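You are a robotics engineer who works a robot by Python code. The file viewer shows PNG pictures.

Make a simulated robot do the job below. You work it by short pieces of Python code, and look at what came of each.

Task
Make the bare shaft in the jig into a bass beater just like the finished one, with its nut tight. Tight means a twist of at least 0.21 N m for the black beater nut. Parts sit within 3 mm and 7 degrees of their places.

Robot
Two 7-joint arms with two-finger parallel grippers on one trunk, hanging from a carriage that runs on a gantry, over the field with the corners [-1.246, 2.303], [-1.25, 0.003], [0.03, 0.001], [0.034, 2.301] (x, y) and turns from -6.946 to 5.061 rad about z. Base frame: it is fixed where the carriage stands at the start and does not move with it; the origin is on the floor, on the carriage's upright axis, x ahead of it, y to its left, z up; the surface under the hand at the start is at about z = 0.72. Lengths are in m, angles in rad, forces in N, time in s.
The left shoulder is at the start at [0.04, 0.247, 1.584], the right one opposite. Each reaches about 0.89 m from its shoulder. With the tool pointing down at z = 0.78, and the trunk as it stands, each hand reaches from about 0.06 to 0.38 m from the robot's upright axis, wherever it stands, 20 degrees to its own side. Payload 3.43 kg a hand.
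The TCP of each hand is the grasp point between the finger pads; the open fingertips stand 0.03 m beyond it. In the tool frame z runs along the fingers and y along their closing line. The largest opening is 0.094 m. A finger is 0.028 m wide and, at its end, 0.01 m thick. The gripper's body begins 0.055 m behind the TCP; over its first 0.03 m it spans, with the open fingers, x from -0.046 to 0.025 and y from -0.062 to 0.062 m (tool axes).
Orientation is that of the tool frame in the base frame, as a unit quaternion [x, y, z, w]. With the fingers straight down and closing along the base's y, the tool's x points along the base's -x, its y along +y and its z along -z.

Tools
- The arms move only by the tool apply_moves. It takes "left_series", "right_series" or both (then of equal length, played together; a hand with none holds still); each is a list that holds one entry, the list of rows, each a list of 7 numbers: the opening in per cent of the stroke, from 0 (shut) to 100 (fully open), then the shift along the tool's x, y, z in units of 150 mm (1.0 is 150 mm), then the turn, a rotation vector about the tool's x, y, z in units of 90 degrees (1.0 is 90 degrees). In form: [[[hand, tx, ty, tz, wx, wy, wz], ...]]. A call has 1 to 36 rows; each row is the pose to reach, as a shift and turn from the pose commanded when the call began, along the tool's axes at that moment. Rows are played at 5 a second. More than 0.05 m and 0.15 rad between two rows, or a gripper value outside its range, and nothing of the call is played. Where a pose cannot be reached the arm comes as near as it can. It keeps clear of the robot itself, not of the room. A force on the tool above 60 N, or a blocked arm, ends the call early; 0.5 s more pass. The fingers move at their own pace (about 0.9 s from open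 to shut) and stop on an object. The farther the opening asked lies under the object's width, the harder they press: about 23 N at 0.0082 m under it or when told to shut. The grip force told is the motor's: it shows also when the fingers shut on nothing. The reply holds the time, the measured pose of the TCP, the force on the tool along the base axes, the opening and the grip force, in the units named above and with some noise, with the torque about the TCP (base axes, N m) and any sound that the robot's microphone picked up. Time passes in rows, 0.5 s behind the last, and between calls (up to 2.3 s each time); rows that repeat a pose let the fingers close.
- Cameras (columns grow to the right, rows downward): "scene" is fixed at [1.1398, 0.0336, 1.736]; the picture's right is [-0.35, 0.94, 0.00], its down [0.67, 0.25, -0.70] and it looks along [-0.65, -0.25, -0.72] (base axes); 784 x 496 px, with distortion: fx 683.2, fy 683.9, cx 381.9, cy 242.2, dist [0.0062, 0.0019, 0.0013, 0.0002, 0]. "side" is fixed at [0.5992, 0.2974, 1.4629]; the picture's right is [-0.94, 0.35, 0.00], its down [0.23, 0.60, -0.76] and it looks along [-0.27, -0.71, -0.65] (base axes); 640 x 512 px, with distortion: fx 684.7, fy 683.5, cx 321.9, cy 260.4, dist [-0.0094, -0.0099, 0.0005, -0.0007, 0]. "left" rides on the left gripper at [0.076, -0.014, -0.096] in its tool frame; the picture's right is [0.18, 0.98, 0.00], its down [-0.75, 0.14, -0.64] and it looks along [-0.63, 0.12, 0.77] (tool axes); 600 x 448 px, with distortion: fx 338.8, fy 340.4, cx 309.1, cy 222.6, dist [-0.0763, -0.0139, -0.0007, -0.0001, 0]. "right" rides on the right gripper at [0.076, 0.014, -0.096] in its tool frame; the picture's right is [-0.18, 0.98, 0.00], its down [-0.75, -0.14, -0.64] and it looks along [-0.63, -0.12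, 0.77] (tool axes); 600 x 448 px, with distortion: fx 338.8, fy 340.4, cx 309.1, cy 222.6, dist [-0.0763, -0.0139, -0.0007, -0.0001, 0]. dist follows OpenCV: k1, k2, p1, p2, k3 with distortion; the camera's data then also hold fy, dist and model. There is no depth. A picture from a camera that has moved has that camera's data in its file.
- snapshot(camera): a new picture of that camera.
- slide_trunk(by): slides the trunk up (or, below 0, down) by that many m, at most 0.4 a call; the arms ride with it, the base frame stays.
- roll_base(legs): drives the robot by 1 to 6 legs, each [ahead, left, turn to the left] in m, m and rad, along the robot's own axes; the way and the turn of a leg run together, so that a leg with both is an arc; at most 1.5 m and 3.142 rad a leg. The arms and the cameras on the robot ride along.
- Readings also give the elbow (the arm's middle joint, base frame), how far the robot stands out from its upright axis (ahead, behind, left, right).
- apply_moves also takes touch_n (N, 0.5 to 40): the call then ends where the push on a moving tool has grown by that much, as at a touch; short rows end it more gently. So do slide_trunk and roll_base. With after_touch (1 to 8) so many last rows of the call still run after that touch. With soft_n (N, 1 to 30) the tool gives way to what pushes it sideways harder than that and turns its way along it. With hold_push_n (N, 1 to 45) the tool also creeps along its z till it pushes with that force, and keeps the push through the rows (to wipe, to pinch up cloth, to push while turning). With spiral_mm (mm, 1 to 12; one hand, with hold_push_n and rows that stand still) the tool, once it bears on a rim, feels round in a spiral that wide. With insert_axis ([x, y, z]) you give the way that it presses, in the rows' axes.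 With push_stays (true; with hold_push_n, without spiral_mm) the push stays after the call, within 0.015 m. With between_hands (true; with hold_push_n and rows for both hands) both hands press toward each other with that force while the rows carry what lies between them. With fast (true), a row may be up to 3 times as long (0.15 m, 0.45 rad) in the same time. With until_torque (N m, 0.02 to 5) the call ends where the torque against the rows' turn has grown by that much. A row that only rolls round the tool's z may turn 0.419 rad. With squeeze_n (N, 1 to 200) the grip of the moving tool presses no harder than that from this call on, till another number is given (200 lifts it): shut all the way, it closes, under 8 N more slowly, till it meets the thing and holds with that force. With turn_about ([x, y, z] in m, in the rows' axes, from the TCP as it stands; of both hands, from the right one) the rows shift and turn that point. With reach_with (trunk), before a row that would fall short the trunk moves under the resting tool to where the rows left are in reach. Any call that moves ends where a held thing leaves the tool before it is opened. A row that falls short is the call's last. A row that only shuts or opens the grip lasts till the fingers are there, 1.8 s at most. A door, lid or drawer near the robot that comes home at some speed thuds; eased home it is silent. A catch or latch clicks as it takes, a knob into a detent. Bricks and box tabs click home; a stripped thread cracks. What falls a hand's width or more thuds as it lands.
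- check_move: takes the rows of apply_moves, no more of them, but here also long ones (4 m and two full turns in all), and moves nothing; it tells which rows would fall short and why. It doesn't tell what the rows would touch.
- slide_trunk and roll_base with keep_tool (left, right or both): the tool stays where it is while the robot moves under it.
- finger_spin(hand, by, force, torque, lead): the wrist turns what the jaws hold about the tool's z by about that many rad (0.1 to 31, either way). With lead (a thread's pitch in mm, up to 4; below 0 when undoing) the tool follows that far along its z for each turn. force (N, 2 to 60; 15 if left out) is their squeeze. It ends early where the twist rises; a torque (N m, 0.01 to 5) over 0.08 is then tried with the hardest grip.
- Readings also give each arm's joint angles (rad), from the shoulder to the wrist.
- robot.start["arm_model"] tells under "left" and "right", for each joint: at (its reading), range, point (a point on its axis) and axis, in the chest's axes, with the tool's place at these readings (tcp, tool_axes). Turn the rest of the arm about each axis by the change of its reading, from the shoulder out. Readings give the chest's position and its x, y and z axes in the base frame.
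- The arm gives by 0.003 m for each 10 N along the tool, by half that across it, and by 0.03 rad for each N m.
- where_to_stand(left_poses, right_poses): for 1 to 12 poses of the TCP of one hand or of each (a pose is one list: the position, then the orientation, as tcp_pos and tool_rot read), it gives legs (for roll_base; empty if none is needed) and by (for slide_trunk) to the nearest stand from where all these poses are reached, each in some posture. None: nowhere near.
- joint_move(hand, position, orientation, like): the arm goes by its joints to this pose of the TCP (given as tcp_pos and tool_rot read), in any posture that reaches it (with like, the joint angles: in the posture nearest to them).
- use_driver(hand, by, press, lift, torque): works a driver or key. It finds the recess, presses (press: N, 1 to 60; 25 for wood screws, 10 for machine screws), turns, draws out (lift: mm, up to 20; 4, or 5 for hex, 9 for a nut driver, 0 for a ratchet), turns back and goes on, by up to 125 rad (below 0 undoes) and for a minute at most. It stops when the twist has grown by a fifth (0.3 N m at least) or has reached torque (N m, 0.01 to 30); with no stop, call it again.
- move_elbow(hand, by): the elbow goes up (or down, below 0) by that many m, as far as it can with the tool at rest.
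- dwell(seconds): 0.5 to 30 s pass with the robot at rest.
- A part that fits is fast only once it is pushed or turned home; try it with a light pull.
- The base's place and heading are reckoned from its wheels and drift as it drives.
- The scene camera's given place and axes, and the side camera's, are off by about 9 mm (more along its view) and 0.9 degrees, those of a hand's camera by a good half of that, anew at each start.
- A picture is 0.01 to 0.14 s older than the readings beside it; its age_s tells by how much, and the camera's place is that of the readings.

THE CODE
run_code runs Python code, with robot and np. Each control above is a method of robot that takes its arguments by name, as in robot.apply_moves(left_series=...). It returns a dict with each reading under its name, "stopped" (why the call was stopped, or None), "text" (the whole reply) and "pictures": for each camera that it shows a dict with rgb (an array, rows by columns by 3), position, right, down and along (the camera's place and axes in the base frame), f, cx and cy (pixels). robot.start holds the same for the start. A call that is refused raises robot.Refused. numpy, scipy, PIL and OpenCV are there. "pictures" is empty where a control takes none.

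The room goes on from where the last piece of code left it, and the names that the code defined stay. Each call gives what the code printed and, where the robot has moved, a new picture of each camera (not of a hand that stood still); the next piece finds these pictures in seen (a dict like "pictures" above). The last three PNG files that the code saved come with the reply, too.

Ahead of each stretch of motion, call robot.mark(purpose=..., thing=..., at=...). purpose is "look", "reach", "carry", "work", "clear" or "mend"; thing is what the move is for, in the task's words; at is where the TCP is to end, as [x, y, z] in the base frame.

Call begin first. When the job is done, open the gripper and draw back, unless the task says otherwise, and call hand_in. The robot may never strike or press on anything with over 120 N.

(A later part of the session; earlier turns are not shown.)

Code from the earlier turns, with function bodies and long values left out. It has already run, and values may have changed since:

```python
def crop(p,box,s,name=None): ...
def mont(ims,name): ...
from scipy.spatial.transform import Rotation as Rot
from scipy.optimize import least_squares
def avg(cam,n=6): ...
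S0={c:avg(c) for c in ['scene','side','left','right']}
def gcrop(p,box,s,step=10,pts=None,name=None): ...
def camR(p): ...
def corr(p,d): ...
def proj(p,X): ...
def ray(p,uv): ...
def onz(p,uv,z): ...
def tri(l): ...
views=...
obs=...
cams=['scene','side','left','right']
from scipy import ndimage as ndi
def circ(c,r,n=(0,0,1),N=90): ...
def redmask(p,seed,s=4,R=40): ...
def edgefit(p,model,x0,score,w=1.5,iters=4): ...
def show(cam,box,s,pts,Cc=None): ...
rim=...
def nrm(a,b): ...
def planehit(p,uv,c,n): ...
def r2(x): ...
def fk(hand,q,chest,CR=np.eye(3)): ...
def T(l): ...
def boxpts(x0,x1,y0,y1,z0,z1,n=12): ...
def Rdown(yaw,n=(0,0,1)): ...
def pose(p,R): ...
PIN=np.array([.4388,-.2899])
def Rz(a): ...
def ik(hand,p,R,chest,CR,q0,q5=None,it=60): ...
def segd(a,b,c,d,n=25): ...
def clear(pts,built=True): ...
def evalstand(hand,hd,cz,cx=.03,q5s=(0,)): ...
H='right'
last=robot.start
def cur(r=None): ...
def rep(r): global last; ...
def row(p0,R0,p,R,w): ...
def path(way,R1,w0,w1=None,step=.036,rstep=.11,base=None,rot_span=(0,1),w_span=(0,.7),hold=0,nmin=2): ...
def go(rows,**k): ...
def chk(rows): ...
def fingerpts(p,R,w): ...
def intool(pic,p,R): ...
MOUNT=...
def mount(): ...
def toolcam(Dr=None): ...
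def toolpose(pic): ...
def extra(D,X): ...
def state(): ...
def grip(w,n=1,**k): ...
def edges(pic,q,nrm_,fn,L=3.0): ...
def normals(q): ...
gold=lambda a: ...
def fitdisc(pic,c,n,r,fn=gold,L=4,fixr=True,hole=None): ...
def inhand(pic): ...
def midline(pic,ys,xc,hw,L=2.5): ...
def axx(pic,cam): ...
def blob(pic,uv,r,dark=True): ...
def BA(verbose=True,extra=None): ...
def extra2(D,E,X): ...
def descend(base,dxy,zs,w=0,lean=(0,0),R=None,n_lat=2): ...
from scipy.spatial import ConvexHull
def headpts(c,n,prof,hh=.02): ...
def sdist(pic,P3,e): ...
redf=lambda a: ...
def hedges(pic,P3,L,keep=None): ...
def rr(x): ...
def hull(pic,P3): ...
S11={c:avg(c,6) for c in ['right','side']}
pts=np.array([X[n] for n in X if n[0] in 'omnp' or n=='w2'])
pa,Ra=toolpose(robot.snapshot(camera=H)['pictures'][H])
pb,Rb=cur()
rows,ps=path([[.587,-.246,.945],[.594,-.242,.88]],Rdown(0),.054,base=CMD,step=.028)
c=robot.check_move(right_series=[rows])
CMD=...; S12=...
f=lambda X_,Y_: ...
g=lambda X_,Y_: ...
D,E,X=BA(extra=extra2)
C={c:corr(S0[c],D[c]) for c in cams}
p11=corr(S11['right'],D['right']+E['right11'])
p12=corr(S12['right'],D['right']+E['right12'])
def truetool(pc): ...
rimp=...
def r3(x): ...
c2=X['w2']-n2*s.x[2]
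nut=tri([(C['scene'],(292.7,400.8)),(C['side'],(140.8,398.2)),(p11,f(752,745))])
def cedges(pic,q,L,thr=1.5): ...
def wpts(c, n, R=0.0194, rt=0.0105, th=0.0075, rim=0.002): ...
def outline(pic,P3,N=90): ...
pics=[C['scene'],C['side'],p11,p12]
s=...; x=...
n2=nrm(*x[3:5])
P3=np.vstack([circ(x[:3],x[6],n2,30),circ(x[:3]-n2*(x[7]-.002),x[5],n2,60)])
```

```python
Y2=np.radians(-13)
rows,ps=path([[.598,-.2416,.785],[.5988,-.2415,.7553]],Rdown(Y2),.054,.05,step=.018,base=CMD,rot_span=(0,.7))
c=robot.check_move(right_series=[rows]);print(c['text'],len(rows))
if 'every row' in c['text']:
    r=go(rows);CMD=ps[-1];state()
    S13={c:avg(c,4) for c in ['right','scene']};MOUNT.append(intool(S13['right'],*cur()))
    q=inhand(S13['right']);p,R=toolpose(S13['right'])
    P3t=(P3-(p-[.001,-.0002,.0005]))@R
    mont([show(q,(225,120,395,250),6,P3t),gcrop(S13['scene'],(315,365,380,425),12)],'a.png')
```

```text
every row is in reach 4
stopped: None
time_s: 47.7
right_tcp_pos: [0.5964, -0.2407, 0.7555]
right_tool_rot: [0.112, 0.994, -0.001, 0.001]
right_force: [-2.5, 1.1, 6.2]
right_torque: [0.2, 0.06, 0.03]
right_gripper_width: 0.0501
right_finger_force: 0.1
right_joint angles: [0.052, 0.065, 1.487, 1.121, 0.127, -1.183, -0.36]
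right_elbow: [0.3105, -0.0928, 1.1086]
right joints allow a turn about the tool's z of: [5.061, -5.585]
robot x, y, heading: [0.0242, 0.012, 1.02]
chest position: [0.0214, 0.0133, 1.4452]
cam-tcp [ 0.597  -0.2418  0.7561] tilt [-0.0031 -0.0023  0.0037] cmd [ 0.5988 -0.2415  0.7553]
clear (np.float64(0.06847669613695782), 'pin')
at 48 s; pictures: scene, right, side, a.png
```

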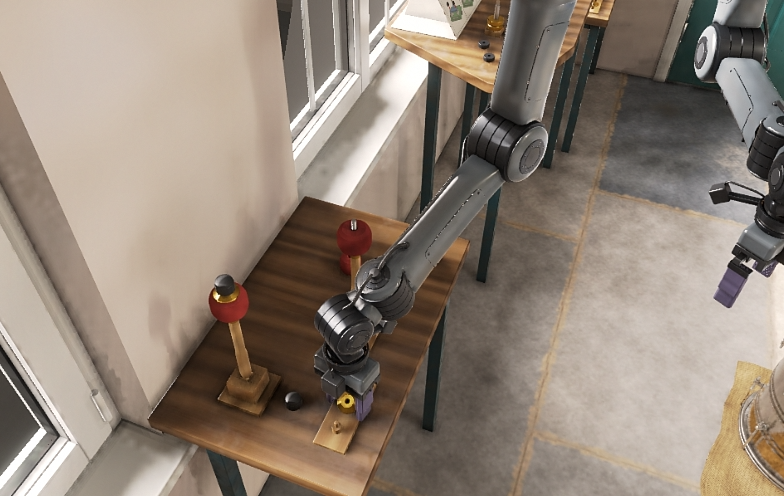

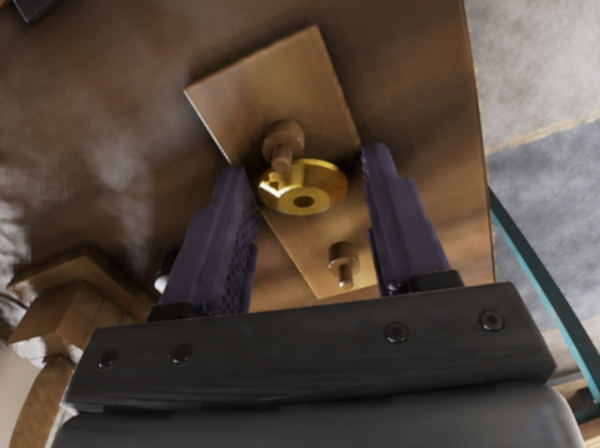

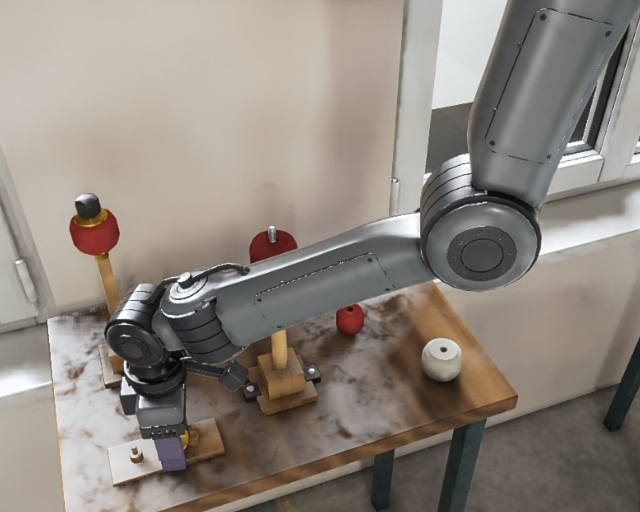

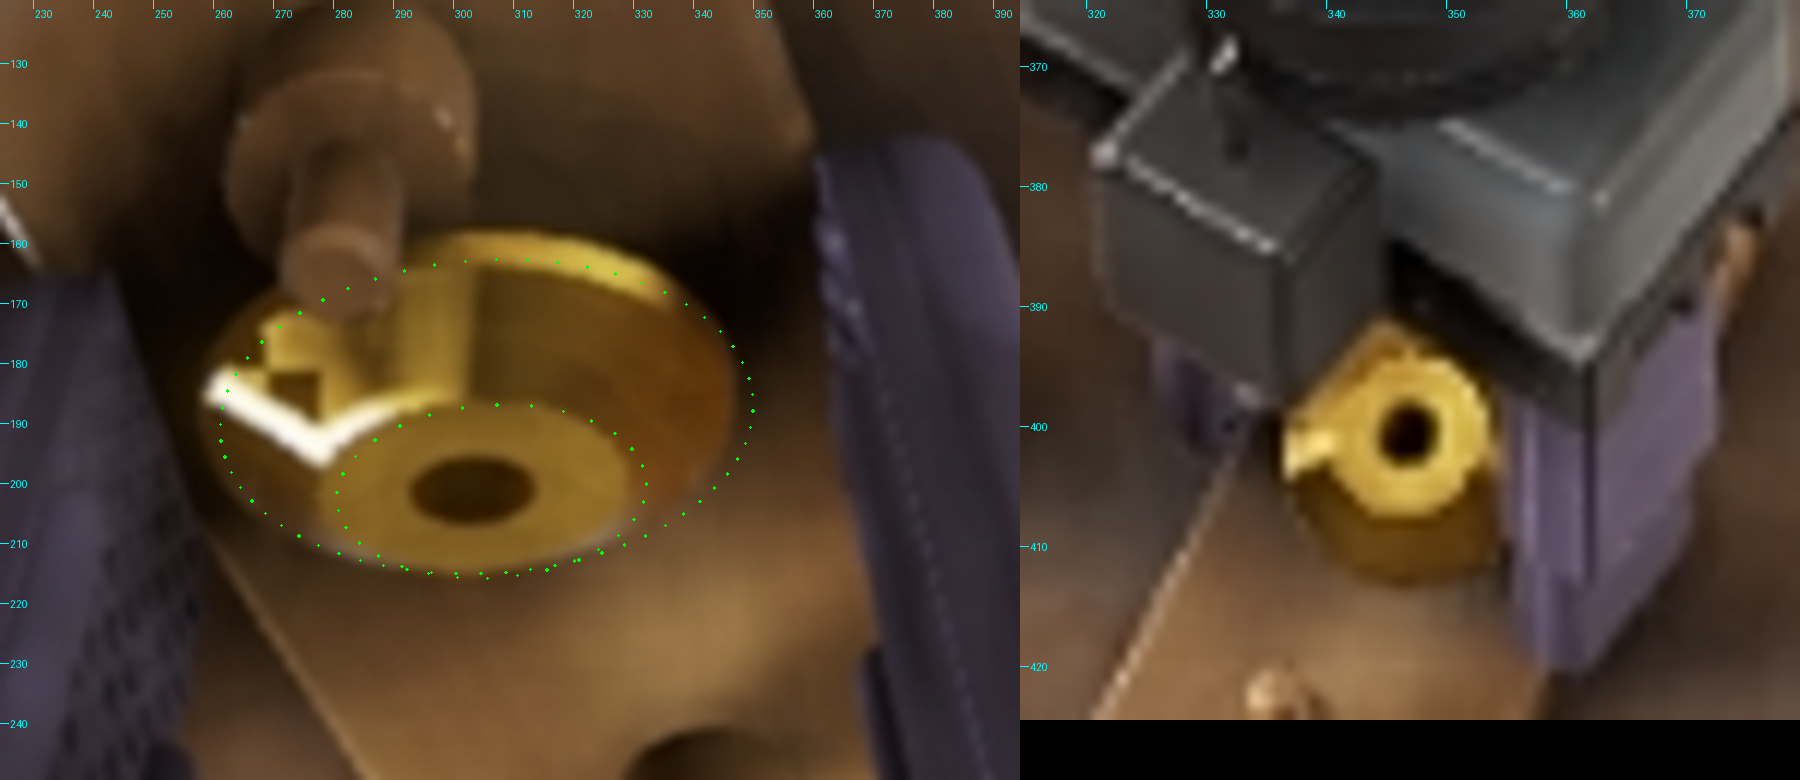

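```python
pn=CMD[0]+[-.0002,-.0008,.0021]
r=go([row(*CMD,pn,CMD[1],.05)]);CMD=(pn,CMD[1])
if abs(r[H+'_force'][2])<2.5:
    r=grip(0,1)
    S14={c:avg(c,4) for c in ['right','scene']};MOUNT.append(intool(S14['right'],*cur()))
    gcrop(S14['right'],(225,120,395,250),6,name='a.png')
```

```text
stopped: None
time_s: 48.3
right_tcp_pos: [0.5964, -0.2407, 0.756]
right_tool_rot: [0.112, 0.994, -0.002, 0.001]
right_force: [0.2, -0.3, 0.8]
right_torque: [0.0, -0.02, -0.01]
right_gripper_width: 0.0498
right_finger_force: 0.4
right_joint angles: [0.051, 0.065, 1.489, 1.122, 0.126, -1.183, -0.361]
right_elbow: [0.3105, -0.0913, 1.107]
right joints allow a turn about the tool's z of: [5.061, -5.585]
robot x, y, heading: [0.0243, 0.012, 1.02]
chest position: [0.0216, 0.0132, 1.4449]
stopped: None
time_s: 49.4
right_tcp_pos: [0.5963, -0.2402, 0.7562]
right_tool_rot: [0.112, 0.994, -0.002, 0.001]
right_force: [-0.1, 0.1, -0.1]
right_mean force: [0.12, -0.31, 0.01]
right_torque: [-0.03, -0.03, 0.0]
right_gripper_width: 0.037
right_finger_force: 22.8
right_joint angles: [0.051, 0.063, 1.489, 1.124, 0.126, -1.183, -0.361]
right_elbow: [0.3084, -0.0915, 1.1066]
right joints allow a turn about the tool's z of: [5.061, -5.585]
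robot x, y, heading: [0.0242, 0.012, 1.02]
chest position: [0.0216, 0.0133, 1.445]
at 49 s; pictures: scene, right, side, a.png
```

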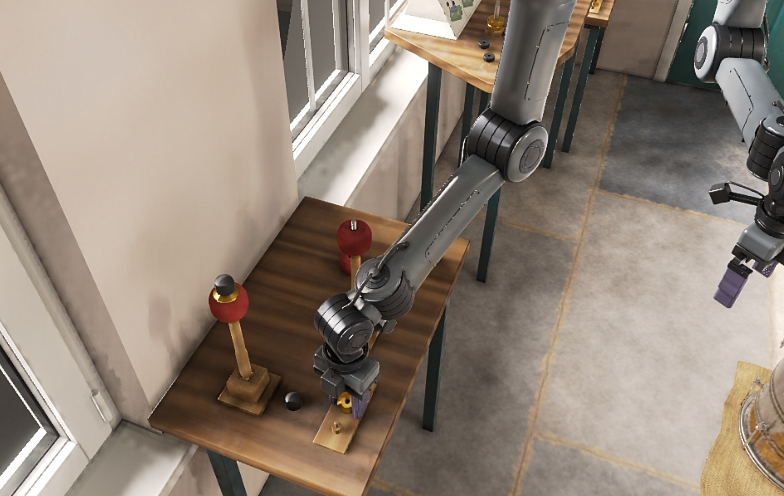

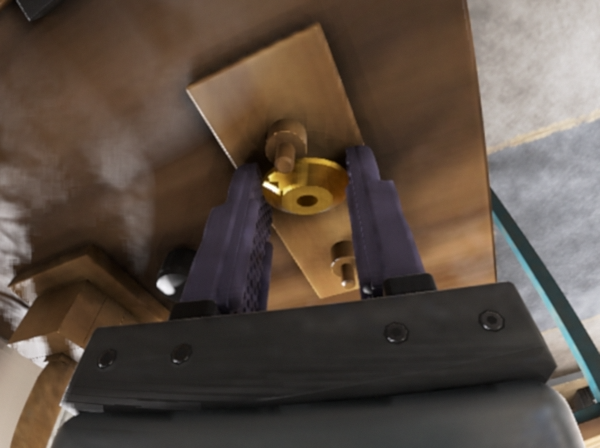

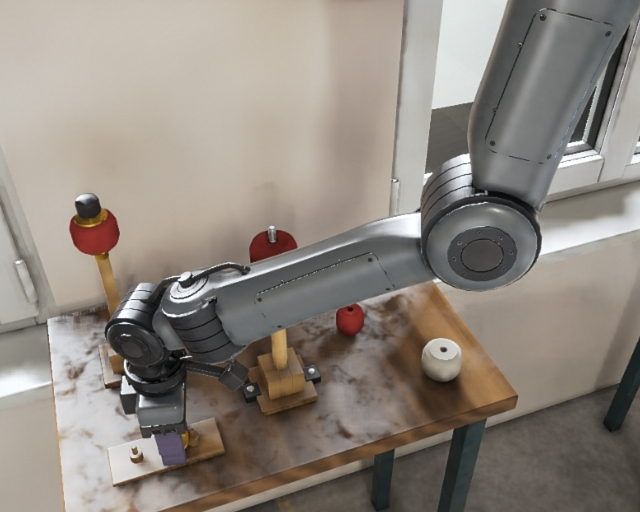

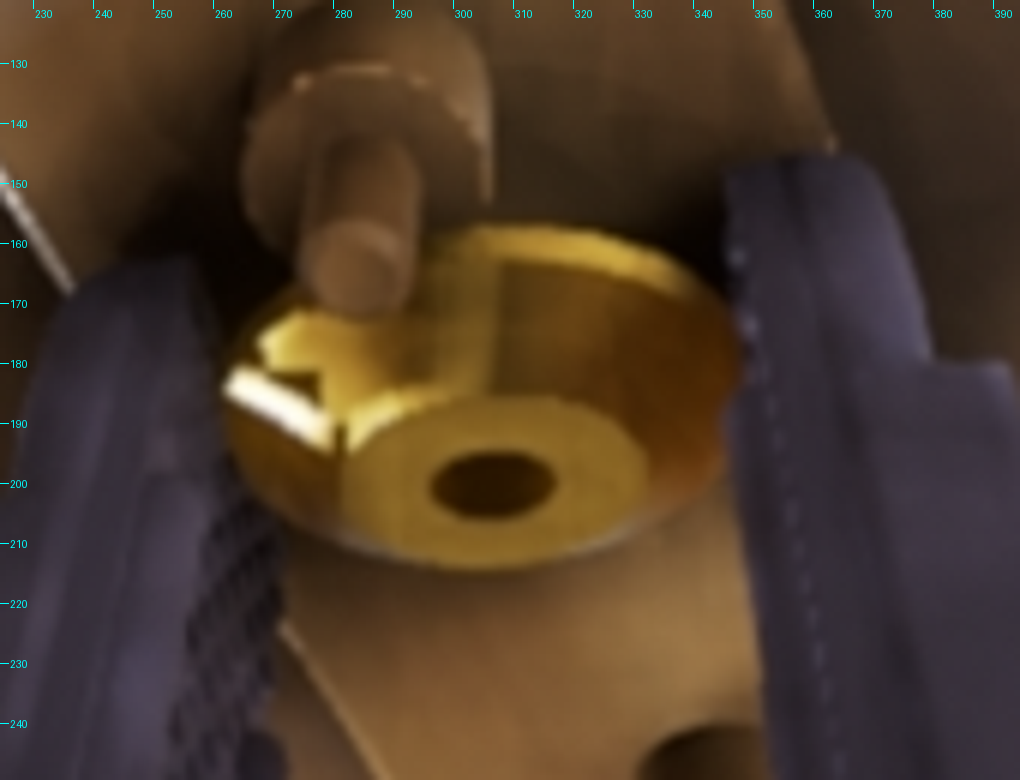

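```python
def fitw(q,c0,n0,r_top=.0109,th=.0074,Rr=.0193,draw=None):
    x=np.r_[c0,n0[0]/n0[2],n0[1]/n0[2],.0045]
    N=lambda y:-nrm(y[3],y[4])
    for L in(4,2,1.5):
        n=N(x);eo=cedges(q,outline(q,wpts(x[:3],n,Rr,r_top,th),150),L,1.0);eo=eo[(eo[:,0]>266)&(eo[:,0]<344)]
        et=cedges(q,proj(q,circ(x[:3],r_top,n,80)),L,.8);eh=cedges(q,proj(q,circ(x[:3],x[5],n,40)),L,1.)
        def r(y):
            n=N(y);return np.r_[sdist(q,wpts(y[:3],n,Rr,r_top,th),eo),sdist(q,circ(y[:3],r_top,n,120),et),sdist(q,circ(y[:3],y[5],n,60),eh),(y[2]-c0[2])/.0004]
        s=least_squares(r,x,x_scale=[.001]*3+[.03]*2+[.001],loss='cauchy',f_scale=.4);x=s.x
    n=N(x)
    if draw: show(q,(235,120,385,250),7,np.vstack([circ(x[:3],r_top,n,40),circ(x[:3],x[5],n,20),circ(x[:3]-n*(th-.002),Rr,n,60),circ(x[:3]-n*th,Rr,n,60)])).save(draw)
    return x[:3],n,x[5],np.median(abs(s.fun))
q=inhand(S14['right']);p,R=toolpose(S14['right'])
c0=planehit(q,[(306.2,200)],np.array([0,0,.0182]),np.array([0,0,1.]))[0];print(c0,R.T@n2)
ct,nt,rh,e=fitw(q,c0,R.T@n2,draw='a.png');print(ct,nt,rh,e,np.degrees(np.arccos(-nt[2])))
def level(yaw,nt):
    R=Rdown(yaw);n=R@nt;a=np.cross(n,[0,0,1]);s=np.linalg.norm(a)
    return Rot.from_rotvec(a/s*np.arctan2(s,n[2])).as_matrix()@R
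chest=np.array(last['chest position']);CR=np.array(last['chest axes']).T
for yaw in(-13,5,20,35):
    Rf=level(np.radians(yaw),nt);pf=np.array([.4392,-.2899,1.004])-Rf@(ct-nt*.0074)
    rows,ps=path([[.597,-.2423,.86],[.585,-.247,.97],[.53,-.266,1.035],[pf[0]+.03,pf[1]+.008,pf[2]+.013],pf],Rf,0,base=CMD,step=.032,rot_span=(.4,.95))
    print(yaw,pf,len(rows),robot.check_move(right_series=[rows])['text'])
    for q5 in(-.4,0,.4):
        qq,e,pts_=ik(H,pf,Rf,chest,CR,last[H+'_joint angles'],q5);print('  ',qq.round(2),round(e,4),pts_[3].round(3))
```

```text
[-0.0017 -0.0004  0.0182] [-0.3466 -0.0074 -0.938 ]
[-0.0031 -0.0004  0.0197] [-0.3474 -0.0088 -0.9377] 0.00440535641029734 0.19426839311077515 20.334916260205063
-13 [ 0.4298 -0.2871  1.0288] 16 every row is in reach
   [ 0.74  0.01  2.55  2.36 -0.4  -1.67 -1.05] 0.0 [0.378 0.086 1.177]
   [ 0.62 -0.15  2.38  2.36  0.   -1.66 -1.2 ] 0.0 [0.323 0.086 1.157]
   [ 0.47 -0.26  2.18  2.36  0.4  -1.67 -1.35] 0.0 [0.27  0.067 1.14 ]
5 [ 0.4294 -0.2902  1.0288] 16 every row is in reach
   [ 0.72  0.12  2.57  2.31 -0.4  -1.81 -1.42] 0.0067 [0.406 0.06  1.176]
   [ 0.6  -0.05  2.41  2.32  0.   -1.8  -1.56] 0.0 [0.346 0.064 1.152]
   [ 0.44 -0.18  2.22  2.31  0.4  -1.81 -1.69] 0.0 [0.287 0.047 1.132]
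20 [ 0.4298 -0.2927  1.0288] 16 every row is in reach
   [ 0.67  0.16  2.57  2.27 -0.4  -1.93 -1.65] 0.0019 [0.409 0.039 1.168]
   [ 0.54 -0.01  2.4   2.27  0.   -1.92 -1.79] 0.0 [0.348 0.043 1.143]
   [ 0.38 -0.15  2.2   2.27  0.4  -1.93 -1.92] 0.0001 [0.287 0.025 1.124]
35 [ 0.4308 -0.295   1.0288] 19 every row is in reach
   [ 0.61  0.17  2.54  2.22 -0.4  -2.01 -1.86] 0.0072 [0.404 0.022 1.159]
   [ 0.47  0.    2.37  2.22  0.   -2.01 -1.99] 0.0027 [0.342 0.022 1.134]
   [ 0.3  -0.13  2.17  2.22  0.4  -2.01 -2.13] 0.0072 [0.28  0.001 1.116]
at 49 s; pictures: scene, side, a.png
```

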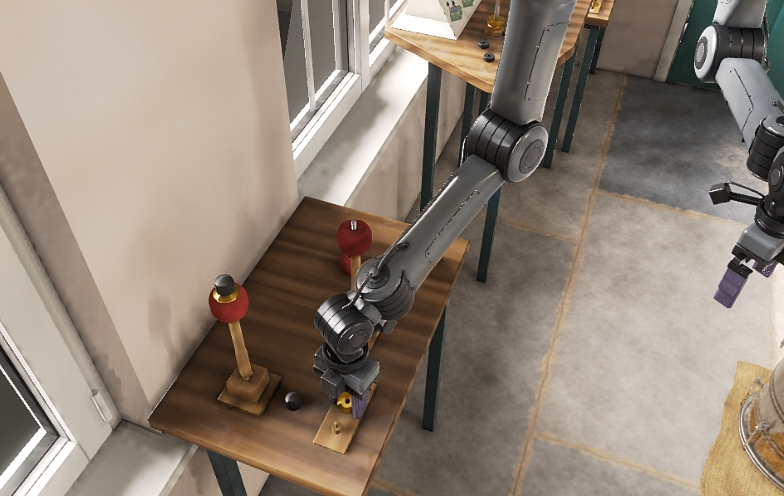

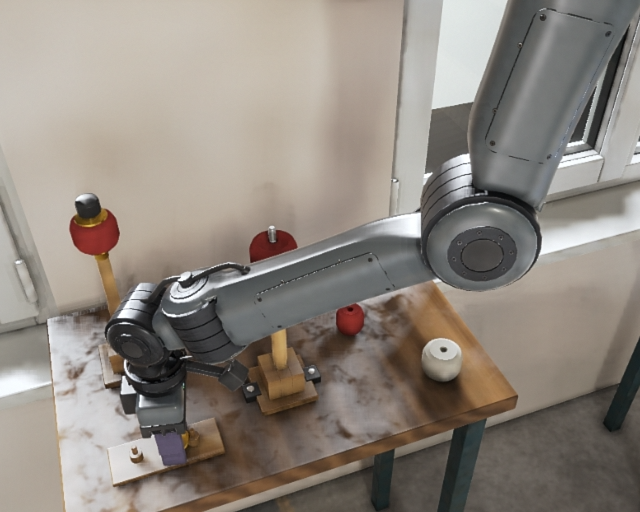

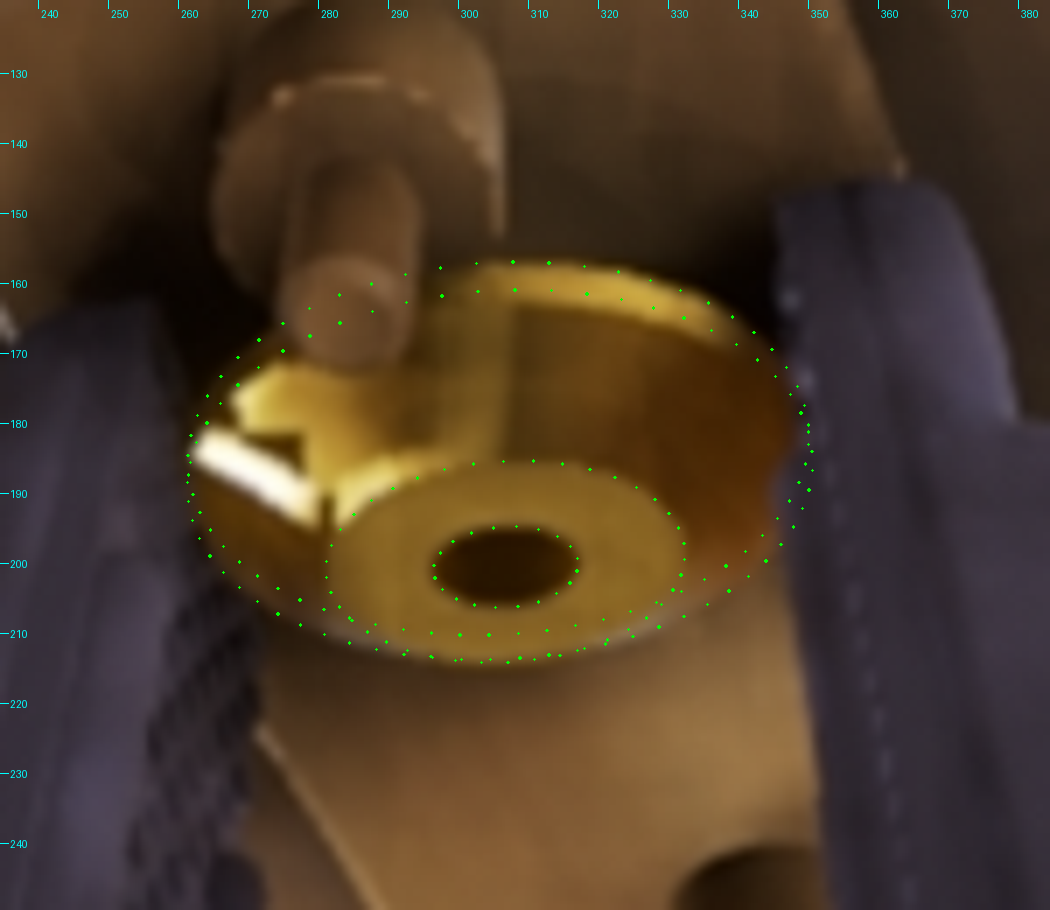

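```python
Rf=level(np.radians(0),nt);pf=np.array([.4405,-.2897,1.012])-Rf@(ct-nt*.0074)
rows,ps=path([[.5995,-.2425,.85],[.588,-.247,.965],[.535,-.265,1.035],[pf[0]+.035,pf[1]+.008,pf[2]+.01],pf],Rf,0,base=CMD,step=.03,rot_span=(.4,.95))
camc=np.array([[x_,y_,z_] for x_ in(.075,.112) for y_ in(0,.032) for z_ in(-.085,-.125)])
print('camera clearance',min(min(segd(c,c+1e-6,np.r_[PIN,.95],np.r_[PIN,.975],2)-.03 for c in camc@R_.T+p_) for p_,R_ in ps))
c=robot.check_move(right_series=[rows]);print(c['text'],len(rows))
if 'every row' in c['text']:
    robot.mark(purpose='carry',thing='upper washer',at=(pf-[0,0,.03]).tolist())
    r=go(rows);CMD=ps[-1];state()
    S15={c:avg(c,6) for c in ['right','side','scene']};MOUNT.append(intool(S15['right'],*cur()))
    C15={c:corr(S15[c],D[c]) for c in S15}
    axis=np.array([X['collar']+(X['tip']-X['collar'])*t for t in np.linspace(.6,1.5,10)])
    mont([show(C15['scene'],(325,190,385,260),12,axis),show(C15['side'],(240,185,305,280),9,axis)],'a.png')
    show(C15['right'],(230,70,390,240),6,axis).save('b.png')
```

```text
camera clearance 0.05786182011814357
every row is in reach 17
stopped: None
time_s: 53.5
right_tcp_pos: [0.4296, -0.2877, 1.036]
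right_tool_rot: [0.001, 0.984, -0.006, 0.177]
right_force: [-0.1, -0.2, -0.3]
right_torque: [-0.02, -0.03, -0.01]
right_gripper_width: 0.037
right_finger_force: 22.7
right_joint angles: [0.534, -0.148, 2.304, 2.354, 0.197, -1.787, -1.52]
right_elbow: [0.3099, 0.0651, 1.1427]
right joints allow a turn about the tool's z of: [1.047, -1.571]
robot x, y, heading: [0.0242, 0.012, 1.02]
chest position: [0.0215, 0.0133, 1.445]
cam-tcp [ 0.4297 -0.2882  1.0358] tilt [-0.0022  0.0003 -0.0019] cmd [ 0.4307 -0.2891  1.0368]
clear (np.float64(0.12159043226204032), 'pin')
at 54 s; pictures: scene, right, side, a.png, b.png
```

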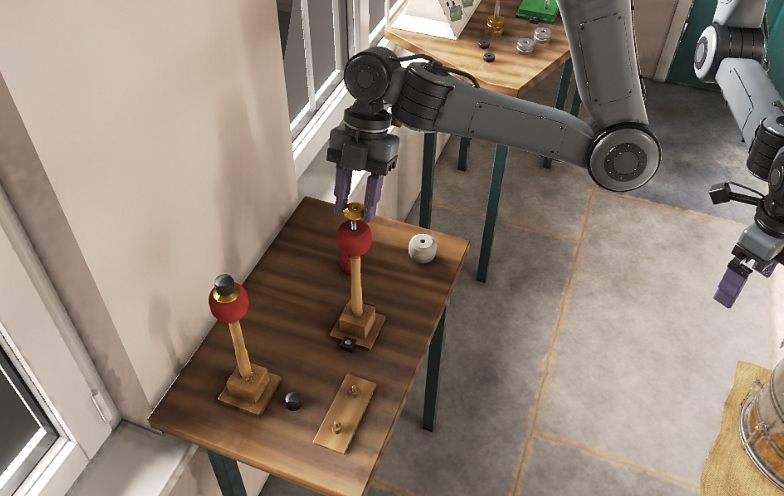

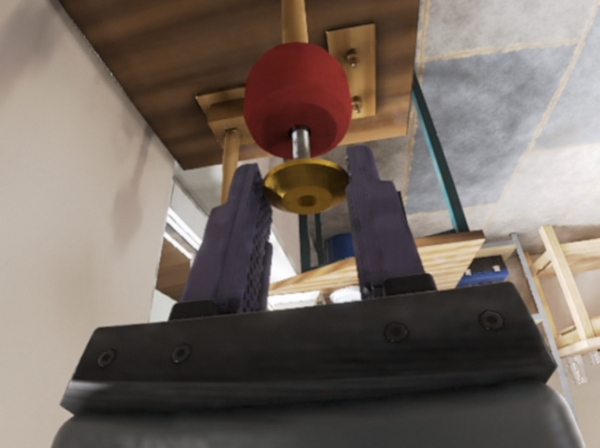

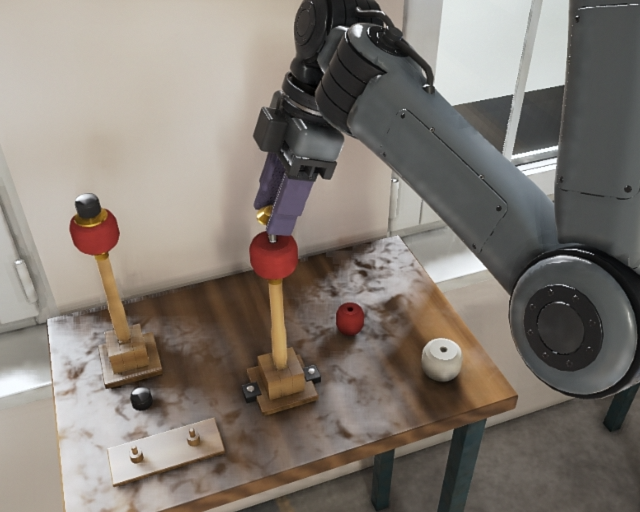

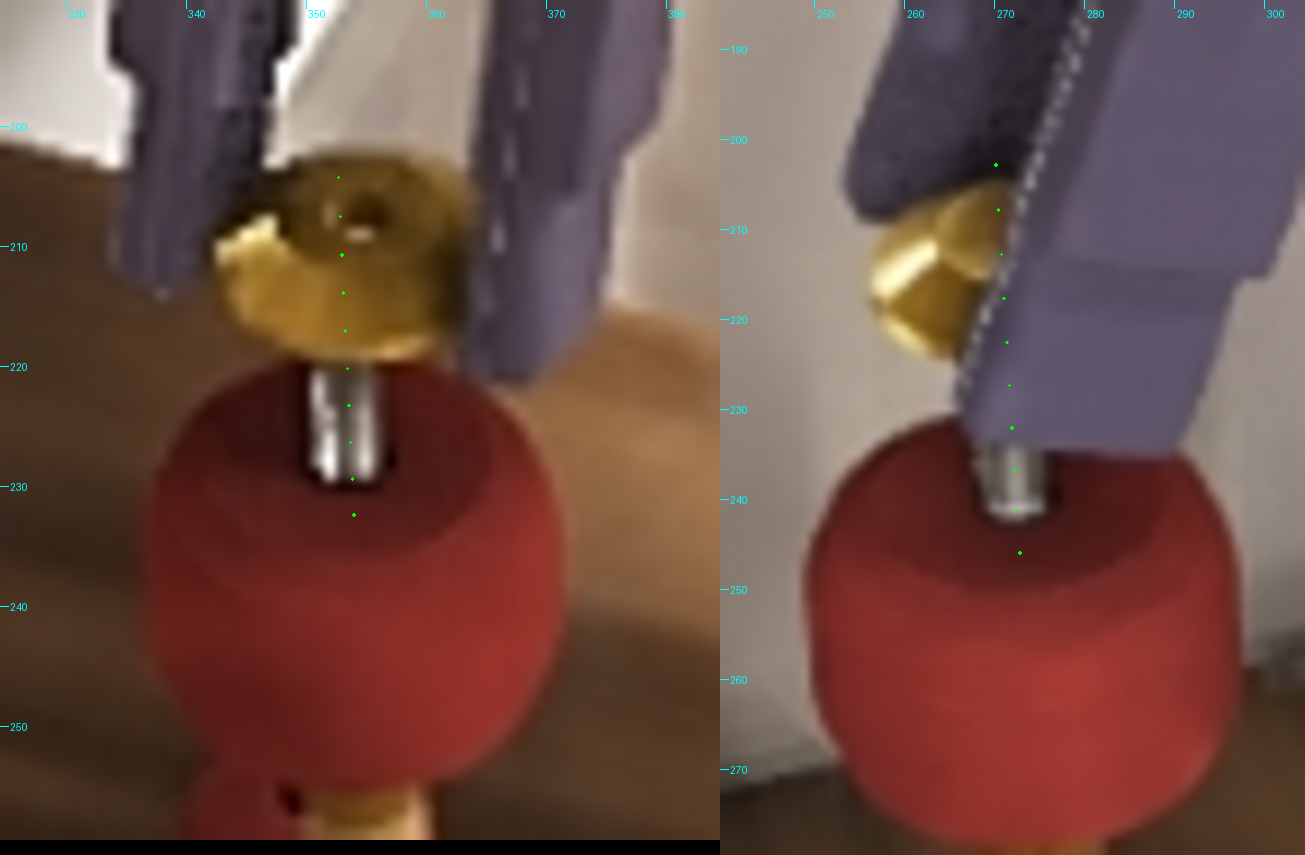

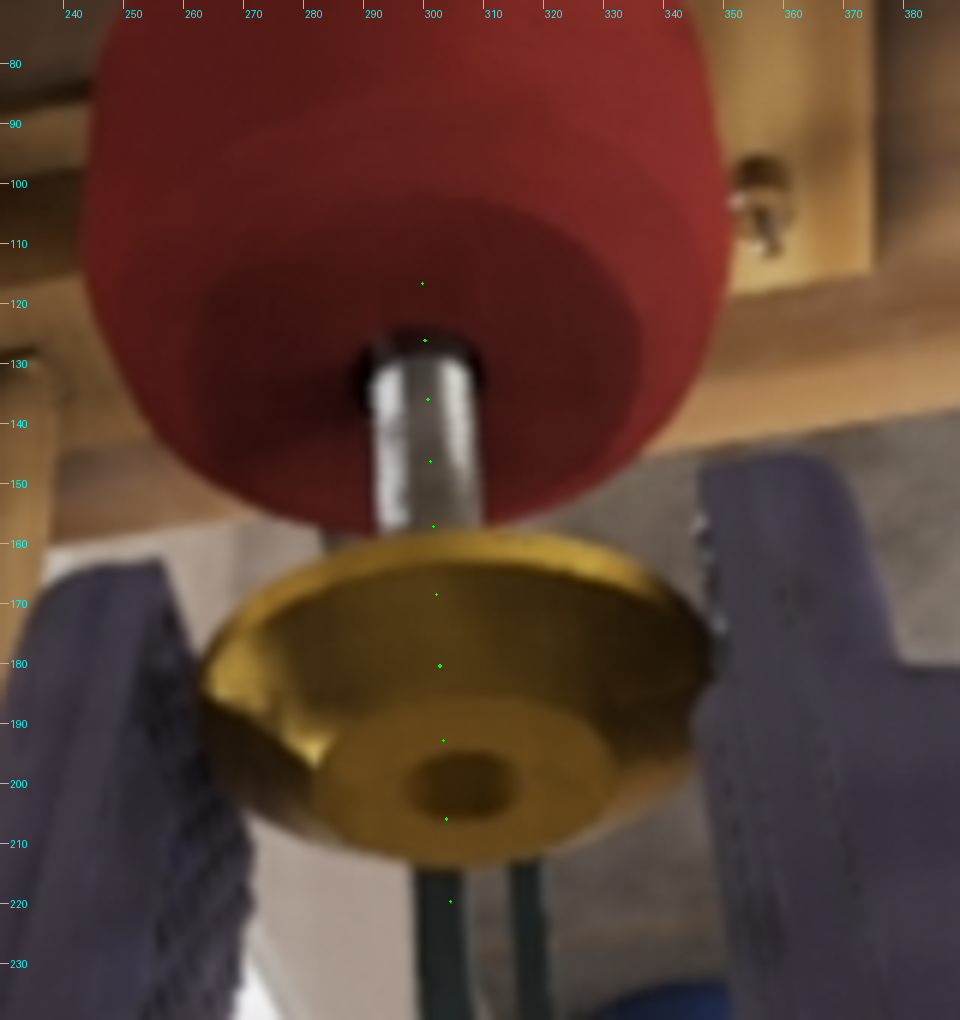

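```python
up=np.array([0,0,1.]);c=tri([(C15['scene'],(354.4,207.3)),(C15['right'],(306.3,200.2))]);print('two rays',c)
pa,Ra=toolpose(S15['right']);print('by arm',pa+Ra@ct,Ra@nt)
c=np.array([.4372,-.2884,1.017])
for it in range(3):
    es=cedges(C15['side'],outline(C15['side'],wpts(c,up,.0193,.0109,.0074),120),1.5,3);es=es[(es[:,0]<264.5)&(es[:,1]>210.5)]
    ec=cedges(C15['scene'],outline(C15['scene'],wpts(c,up,.0193,.0109,.0074),120),1.3,3);ec=ec[((ec[:,1]>211)&(ec[:,0]<361))|((ec[:,1]<206)&(ec[:,0]>349)&(ec[:,0]<362))]
    def r5(y): return np.r_[sdist(C15['side'],wpts(y,up,.0193,.0109,.0074),es),sdist(C15['scene'],wpts(y,up,.0193,.0109,.0074),ec),3*(proj(C15['scene'],y)[0]-(354.4,207.3)),3*(proj(C15['right'],y)[0,0]-.4-306.3)]
    s=least_squares(r5,c,x_scale=.001,loss='soft_l1',f_scale=.5);c=s.x;print(c,len(es),len(ec),s.fun[-3:])
print('tip',X['tip'])
P3=np.vstack([circ(c,.0109,up,24),circ(c-up*.0074,.0193,up,40),circ(c,.0044,up,12)])
mont([show(C15['scene'],(335,195,375,230),16,P3),show(C15['side'],(248,195,295,235),14,P3)],'a.png')
hh=tri([(C15['side'],(272.2,241)),(C15['scene'],(353.4,228.3)),(C15['right'],(299.2,132.2))]);print('head top',hh, 'hand ray at that height',onz(C15['right'],(299.2,132.2),hh[2]))
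```

```text
two rays [ 0.4365 -0.2886  1.0201]
by arm [ 0.4394 -0.2888  1.0184] [0.0002 0.0022 1.    ]
[ 0.4364 -0.2883  1.0178] 27 64 [ 0.7343  3.3313 -0.0477]
[ 0.436  -0.2882  1.0186] 25 66 [1.1103 1.6133 0.0503]
[ 0.4356 -0.2882  1.019 ] 24 64 [ 1.3881  0.7138 -0.0747]
tip [ 0.4392 -0.2899  0.9944]
head top [ 0.44   -0.2901  0.9765] hand ray at that height [ 0.4411 -0.2908  0.9765]
at 54 s; pictures: a.png
```

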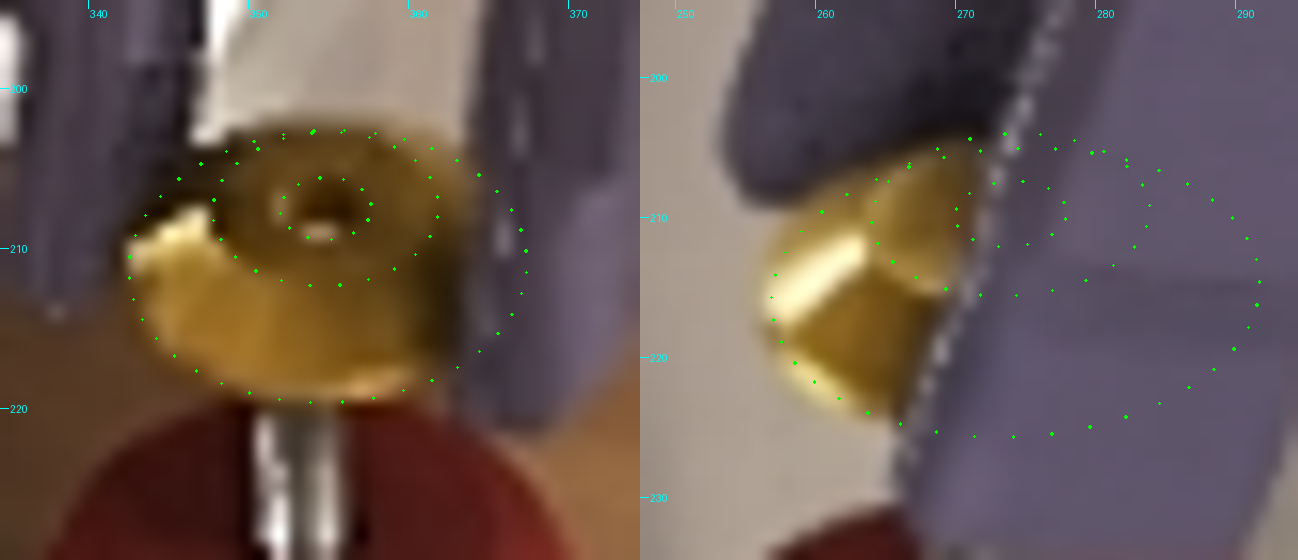

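```python
zs=np.r_[.004,.008,.012,.015,.0165,.018,.0195,.021,.023,.025,.027,.029,.031,.033,.035,.037]
rows,ps=descend(CMD,(.0029,-.0016),zs,n_lat=3)
r=go(rows,touch_n=3);state()
```

```text
stopped: stopped in row 13 (right hand): the force on the tool changed by as much as was asked; the commanded pose now lies on the row's line, as far along as the tool got
time_s: 56.6
right_tcp_pos: [0.4323, -0.2904, 1.0103]
right_tool_rot: [0.001, 0.985, -0.005, 0.175]
right_force: [0.3, -0.8, 0.8]
right_torque: [0.03, 0.01, 0.01]
right_gripper_width: 0.037
right_finger_force: 23.0
right_joint angles: [0.56, -0.129, 2.334, 2.283, 0.209, -1.714, -1.573]
right_elbow: [0.3218, 0.0705, 1.1457]
right joints allow a turn about the tool's z of: [1.745, -1.571]
robot x, y, heading: [0.0242, 0.012, 1.02]
chest position: [0.0215, 0.0133, 1.445]
stopped in row 13 (right hand): the force on the tool changed by as much as was asked; the commanded pose now lies on the row's line, as far along as the tool got
cam-tcp [ 0.4335 -0.2901  1.01  ] tilt [-0.0037 -0.0003 -0.0012] cmd [ 0.4307 -0.2891  1.0368]
clear (np.float64(0.09537779919190827), 'pin')
at 57 s; pictures: scene, right, side
```

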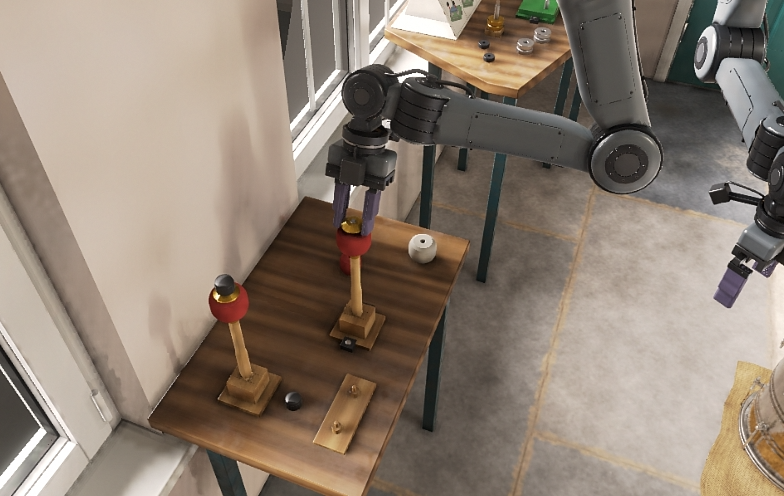

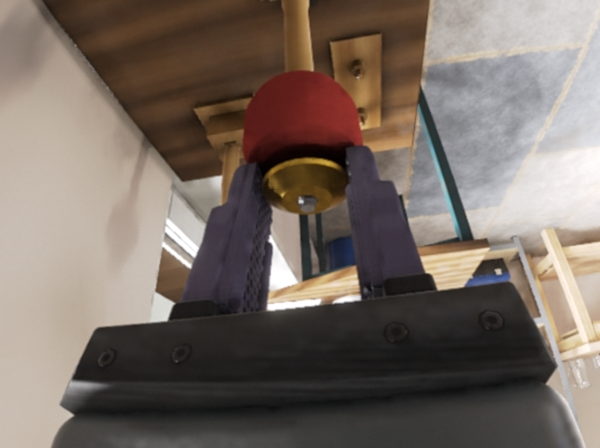

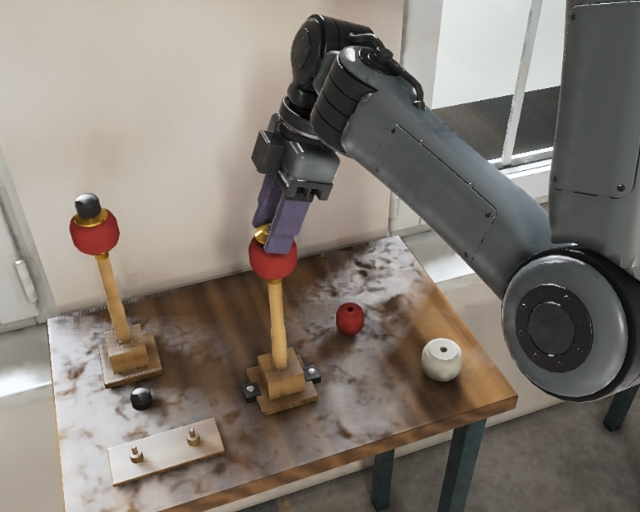

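```python
CMD=(CMD[0]+[.0029,-.0016,-.0263],CMD[1])
robot.mark(purpose='clear',thing='upper washer',at=CMD[0].tolist())
r=grip(.05,1)
MOD=np.mean([X[n] for n in['nMM','nMP','nPP','nPM']],0)[:2];print(MOD)
pts_,axs,t,Rt=fk(H,r[H+'_joint angles'],np.array(r['chest position']),np.array(r['chest axes']).T)
pts_+=cur()[0]-t-[.002,0,0]
mp=np.vstack([circ(pts_[5]+axs[5]*s_*.03,.032,axs[5],50) for s_ in(-1,1)])
pic=corr(robot.snapshot(camera='scene')['pictures']['scene'],D['scene'])
show(pic,(320,50,450,270),5,mp).save('a.png')
def leanR(deg,yaw=0): return Rdown(yaw,(0,np.sin(np.radians(deg)),np.cos(np.radians(deg))))
for deg in(0,3,4):
  for q5 in(0,.2,.4):
    Rn=leanR(deg);pn=np.array([*nut[:2],.729])-Rn@[0,0,.024]
    qq,e,P_=ik(H,pn,Rn,chest,CR,[.1,.1,1.4,1,0,-1.1,-.4],q5);ax=fk(H,qq,chest,CR)[1]
    cy=np.vstack([circ(P_[5]+ax[5]*s_*.03,.032,ax[5],50) for s_ in(-1,1)])
    print(deg,q5,qq.round(2),round(e,4),'wrist-head',(np.linalg.norm(cy[:,:2]-MOD,axis=1).min()-.028).round(4),'forearm-new',round(min(segd(P_[3],P_[4],np.r_[PIN,.95],np.r_[PIN,.96])-.03,segd(P_[3],P_[4],np.r_[PIN,.95],np.r_[PIN,.995])-.005)-.042,4))
```

```text
stopped: None
time_s: 57.6
right_tcp_pos: [0.4321, -0.29, 1.0103]
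right_tool_rot: [0.001, 0.985, -0.005, 0.175]
right_force: [0.0, -0.1, 1.2]
right_mean force: [0.18, 0.18, 0.01]
right_torque: [0.03, 0.02, -0.02]
right_gripper_width: 0.05
right_finger_force: 0.1
right_joint angles: [0.562, -0.131, 2.334, 2.285, 0.209, -1.712, -1.573]
right_elbow: [0.3215, 0.0694, 1.147]
right joints allow a turn about the tool's z of: [1.745, -1.571]
robot x, y, heading: [0.0242, 0.012, 1.02]
chest position: [0.0215, 0.0133, 1.445]
[ 0.6302 -0.4101]
0 0 [-0.01  0.34  1.61  0.76  0.   -1.1  -0.59] 0.0001 wrist-head 0.0097 forearm-new 0.0312
0 0.2 [ 0.06  0.35  1.68  0.75  0.2  -1.08 -0.83] 0.0001 wrist-head 0.0084 forearm-new 0.0456
0 0.4 [ 0.13  0.39  1.78  0.7   0.4  -1.03 -1.1 ] 0.0 wrist-head 0.013 forearm-new 0.0639
3 0 [-0.03  0.31  1.53  0.79  0.   -1.08 -0.51] 0.0 wrist-head 0.022 forearm-new 0.0297
3 0.2 [ 0.04  0.32  1.61  0.78  0.2  -1.06 -0.77] 0.0 wrist-head 0.0194 forearm-new 0.0444
3 0.4 [ 0.12  0.35  1.71  0.75  0.4  -1.01 -1.04] 0.0002 wrist-head 0.0223 forearm-new 0.0633
4 0 [-0.04  0.31  1.5   0.81  0.   -1.07 -0.49] 0.0 wrist-head 0.0262 forearm-new 0.0293
4 0.2 [ 0.03  0.31  1.59  0.79  0.2  -1.06 -0.74] 0.0 wrist-head 0.0231 forearm-new 0.0441
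4 0.4 [ 0.12  0.34  1.69  0.76  0.4  -1.01 -1.02] 0.0001 wrist-head 0.0255 forearm-new 0.0632
at 58 s; pictures: scene, right, side, a.png
```

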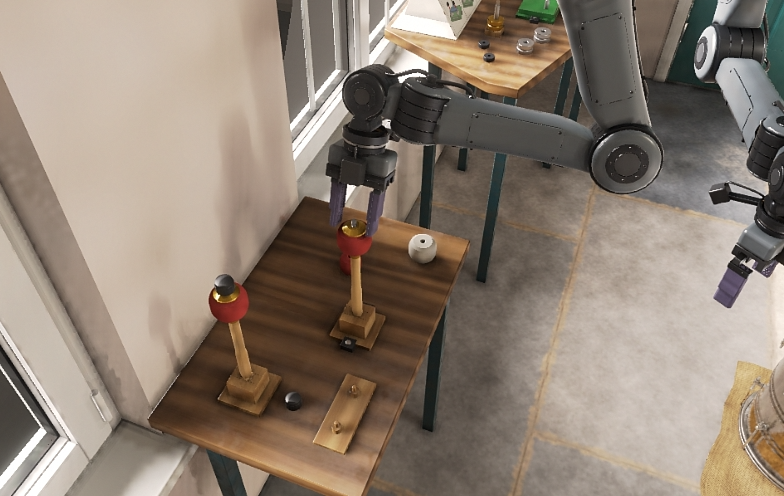

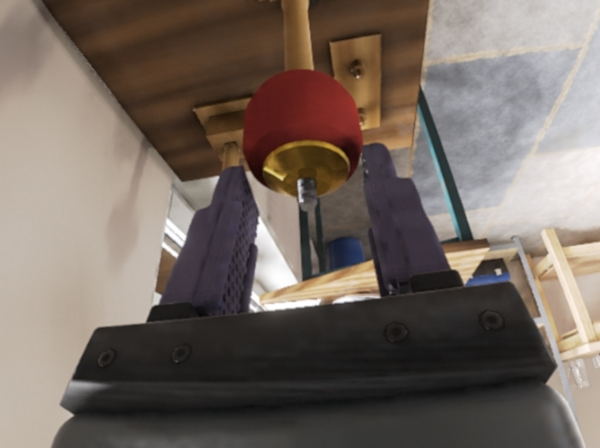

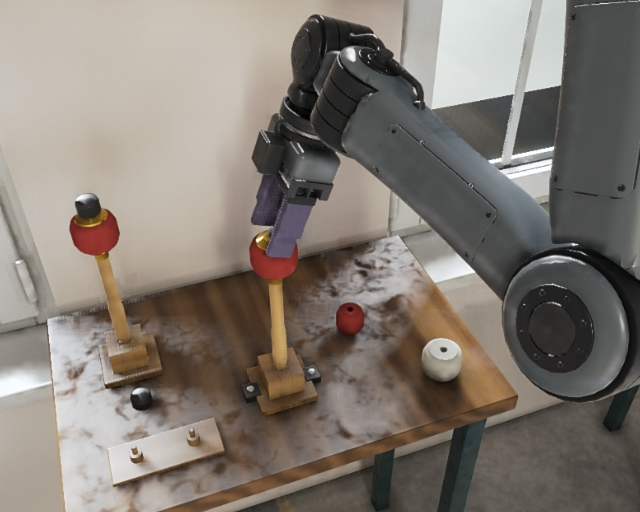

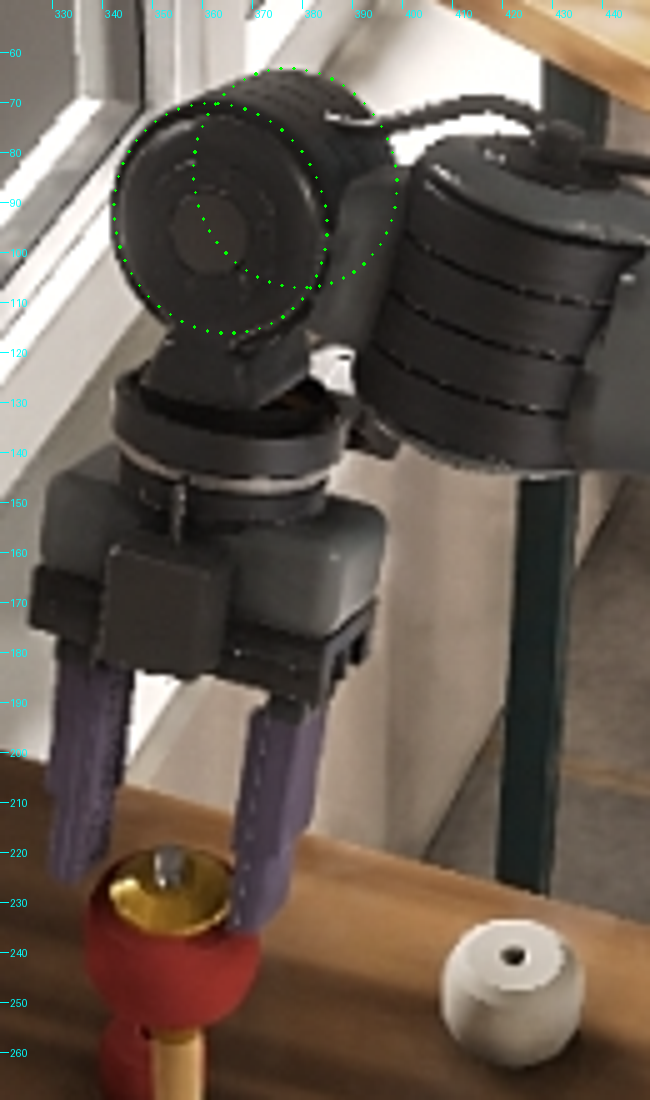

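```python
S16=avg('right',6);MOUNT.append(intool(S16,*cur()))
Rn=leanR(1.5)
rows,ps=path([[.445,-.288,1.04],[.51,-.272,1.04],[.585,-.268,.975],[.614,-.292,.87],[.625,-.314,.80]],Rn,.05,.044,base=CMD,step=.032,rot_span=(.1,.6),w_span=(.3,.8))
print('camera clearance',min(min(segd(c,c+1e-6,np.r_[PIN,.95],np.r_[PIN,.975],2)-.03 for c in camc@R_.T+p_) for p_,R_ in ps))
c=robot.check_move(right_series=[rows]);print(c['text'],len(rows))
if 'every row' in c['text']:
    robot.mark(purpose='reach',thing='black beater nut',at=[.628,-.33,.753])
    r=go(rows);CMD=ps[-1];state()
    S17={c:avg(c,6) for c in ['right','side','scene']};MOUNT.append(intool(S17['right'],*cur()))
    pc=corr(S17['right'],D['right']);pc['rgb']=np.clip(255*(pc['rgb']/255.)**.6,0,255).astype(np.uint8)
    pts=np.array([X[n] for n in X if n[0] in 'omnp'])
    show(pc,(60,20,560,280),3.2,np.vstack([pts,circ([*nut[:2],.719],.0135,N=30),circ([*nut[:2],.734],.0135,N=30)])).save('a.png')
```

```text
camera clearance 0.028715510222020228
every row is in reach 15
stopped: None
time_s: 61.1
right_tcp_pos: [0.6214, -0.3146, 0.8003]
right_tool_rot: [0.001, 1.0, -0.015, 0.0]
right_force: [0.4, -0.5, -0.7]
right_torque: [0.04, -0.03, 0.0]
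right_gripper_width: 0.0446
right_finger_force: 0.1
right_joint angles: [-0.035, 0.185, 1.538, 1.115, -0.054, -1.283, -0.464]
right_elbow: [0.3262, -0.1399, 1.117]
right joints allow a turn about the tool's z of: [5.411, -5.236]
robot x, y, heading: [0.0242, 0.012, 1.02]
chest position: [0.0215, 0.0133, 1.4446]
cam-tcp [ 0.6227 -0.3141  0.799 ] tilt [-0.0028 -0.0006  0.0007] cmd [ 0.625 -0.314  0.8  ]
clear (np.float64(0.030525489527571743), 'pin')
at 61 s; pictures: scene, right, side, a.png
```

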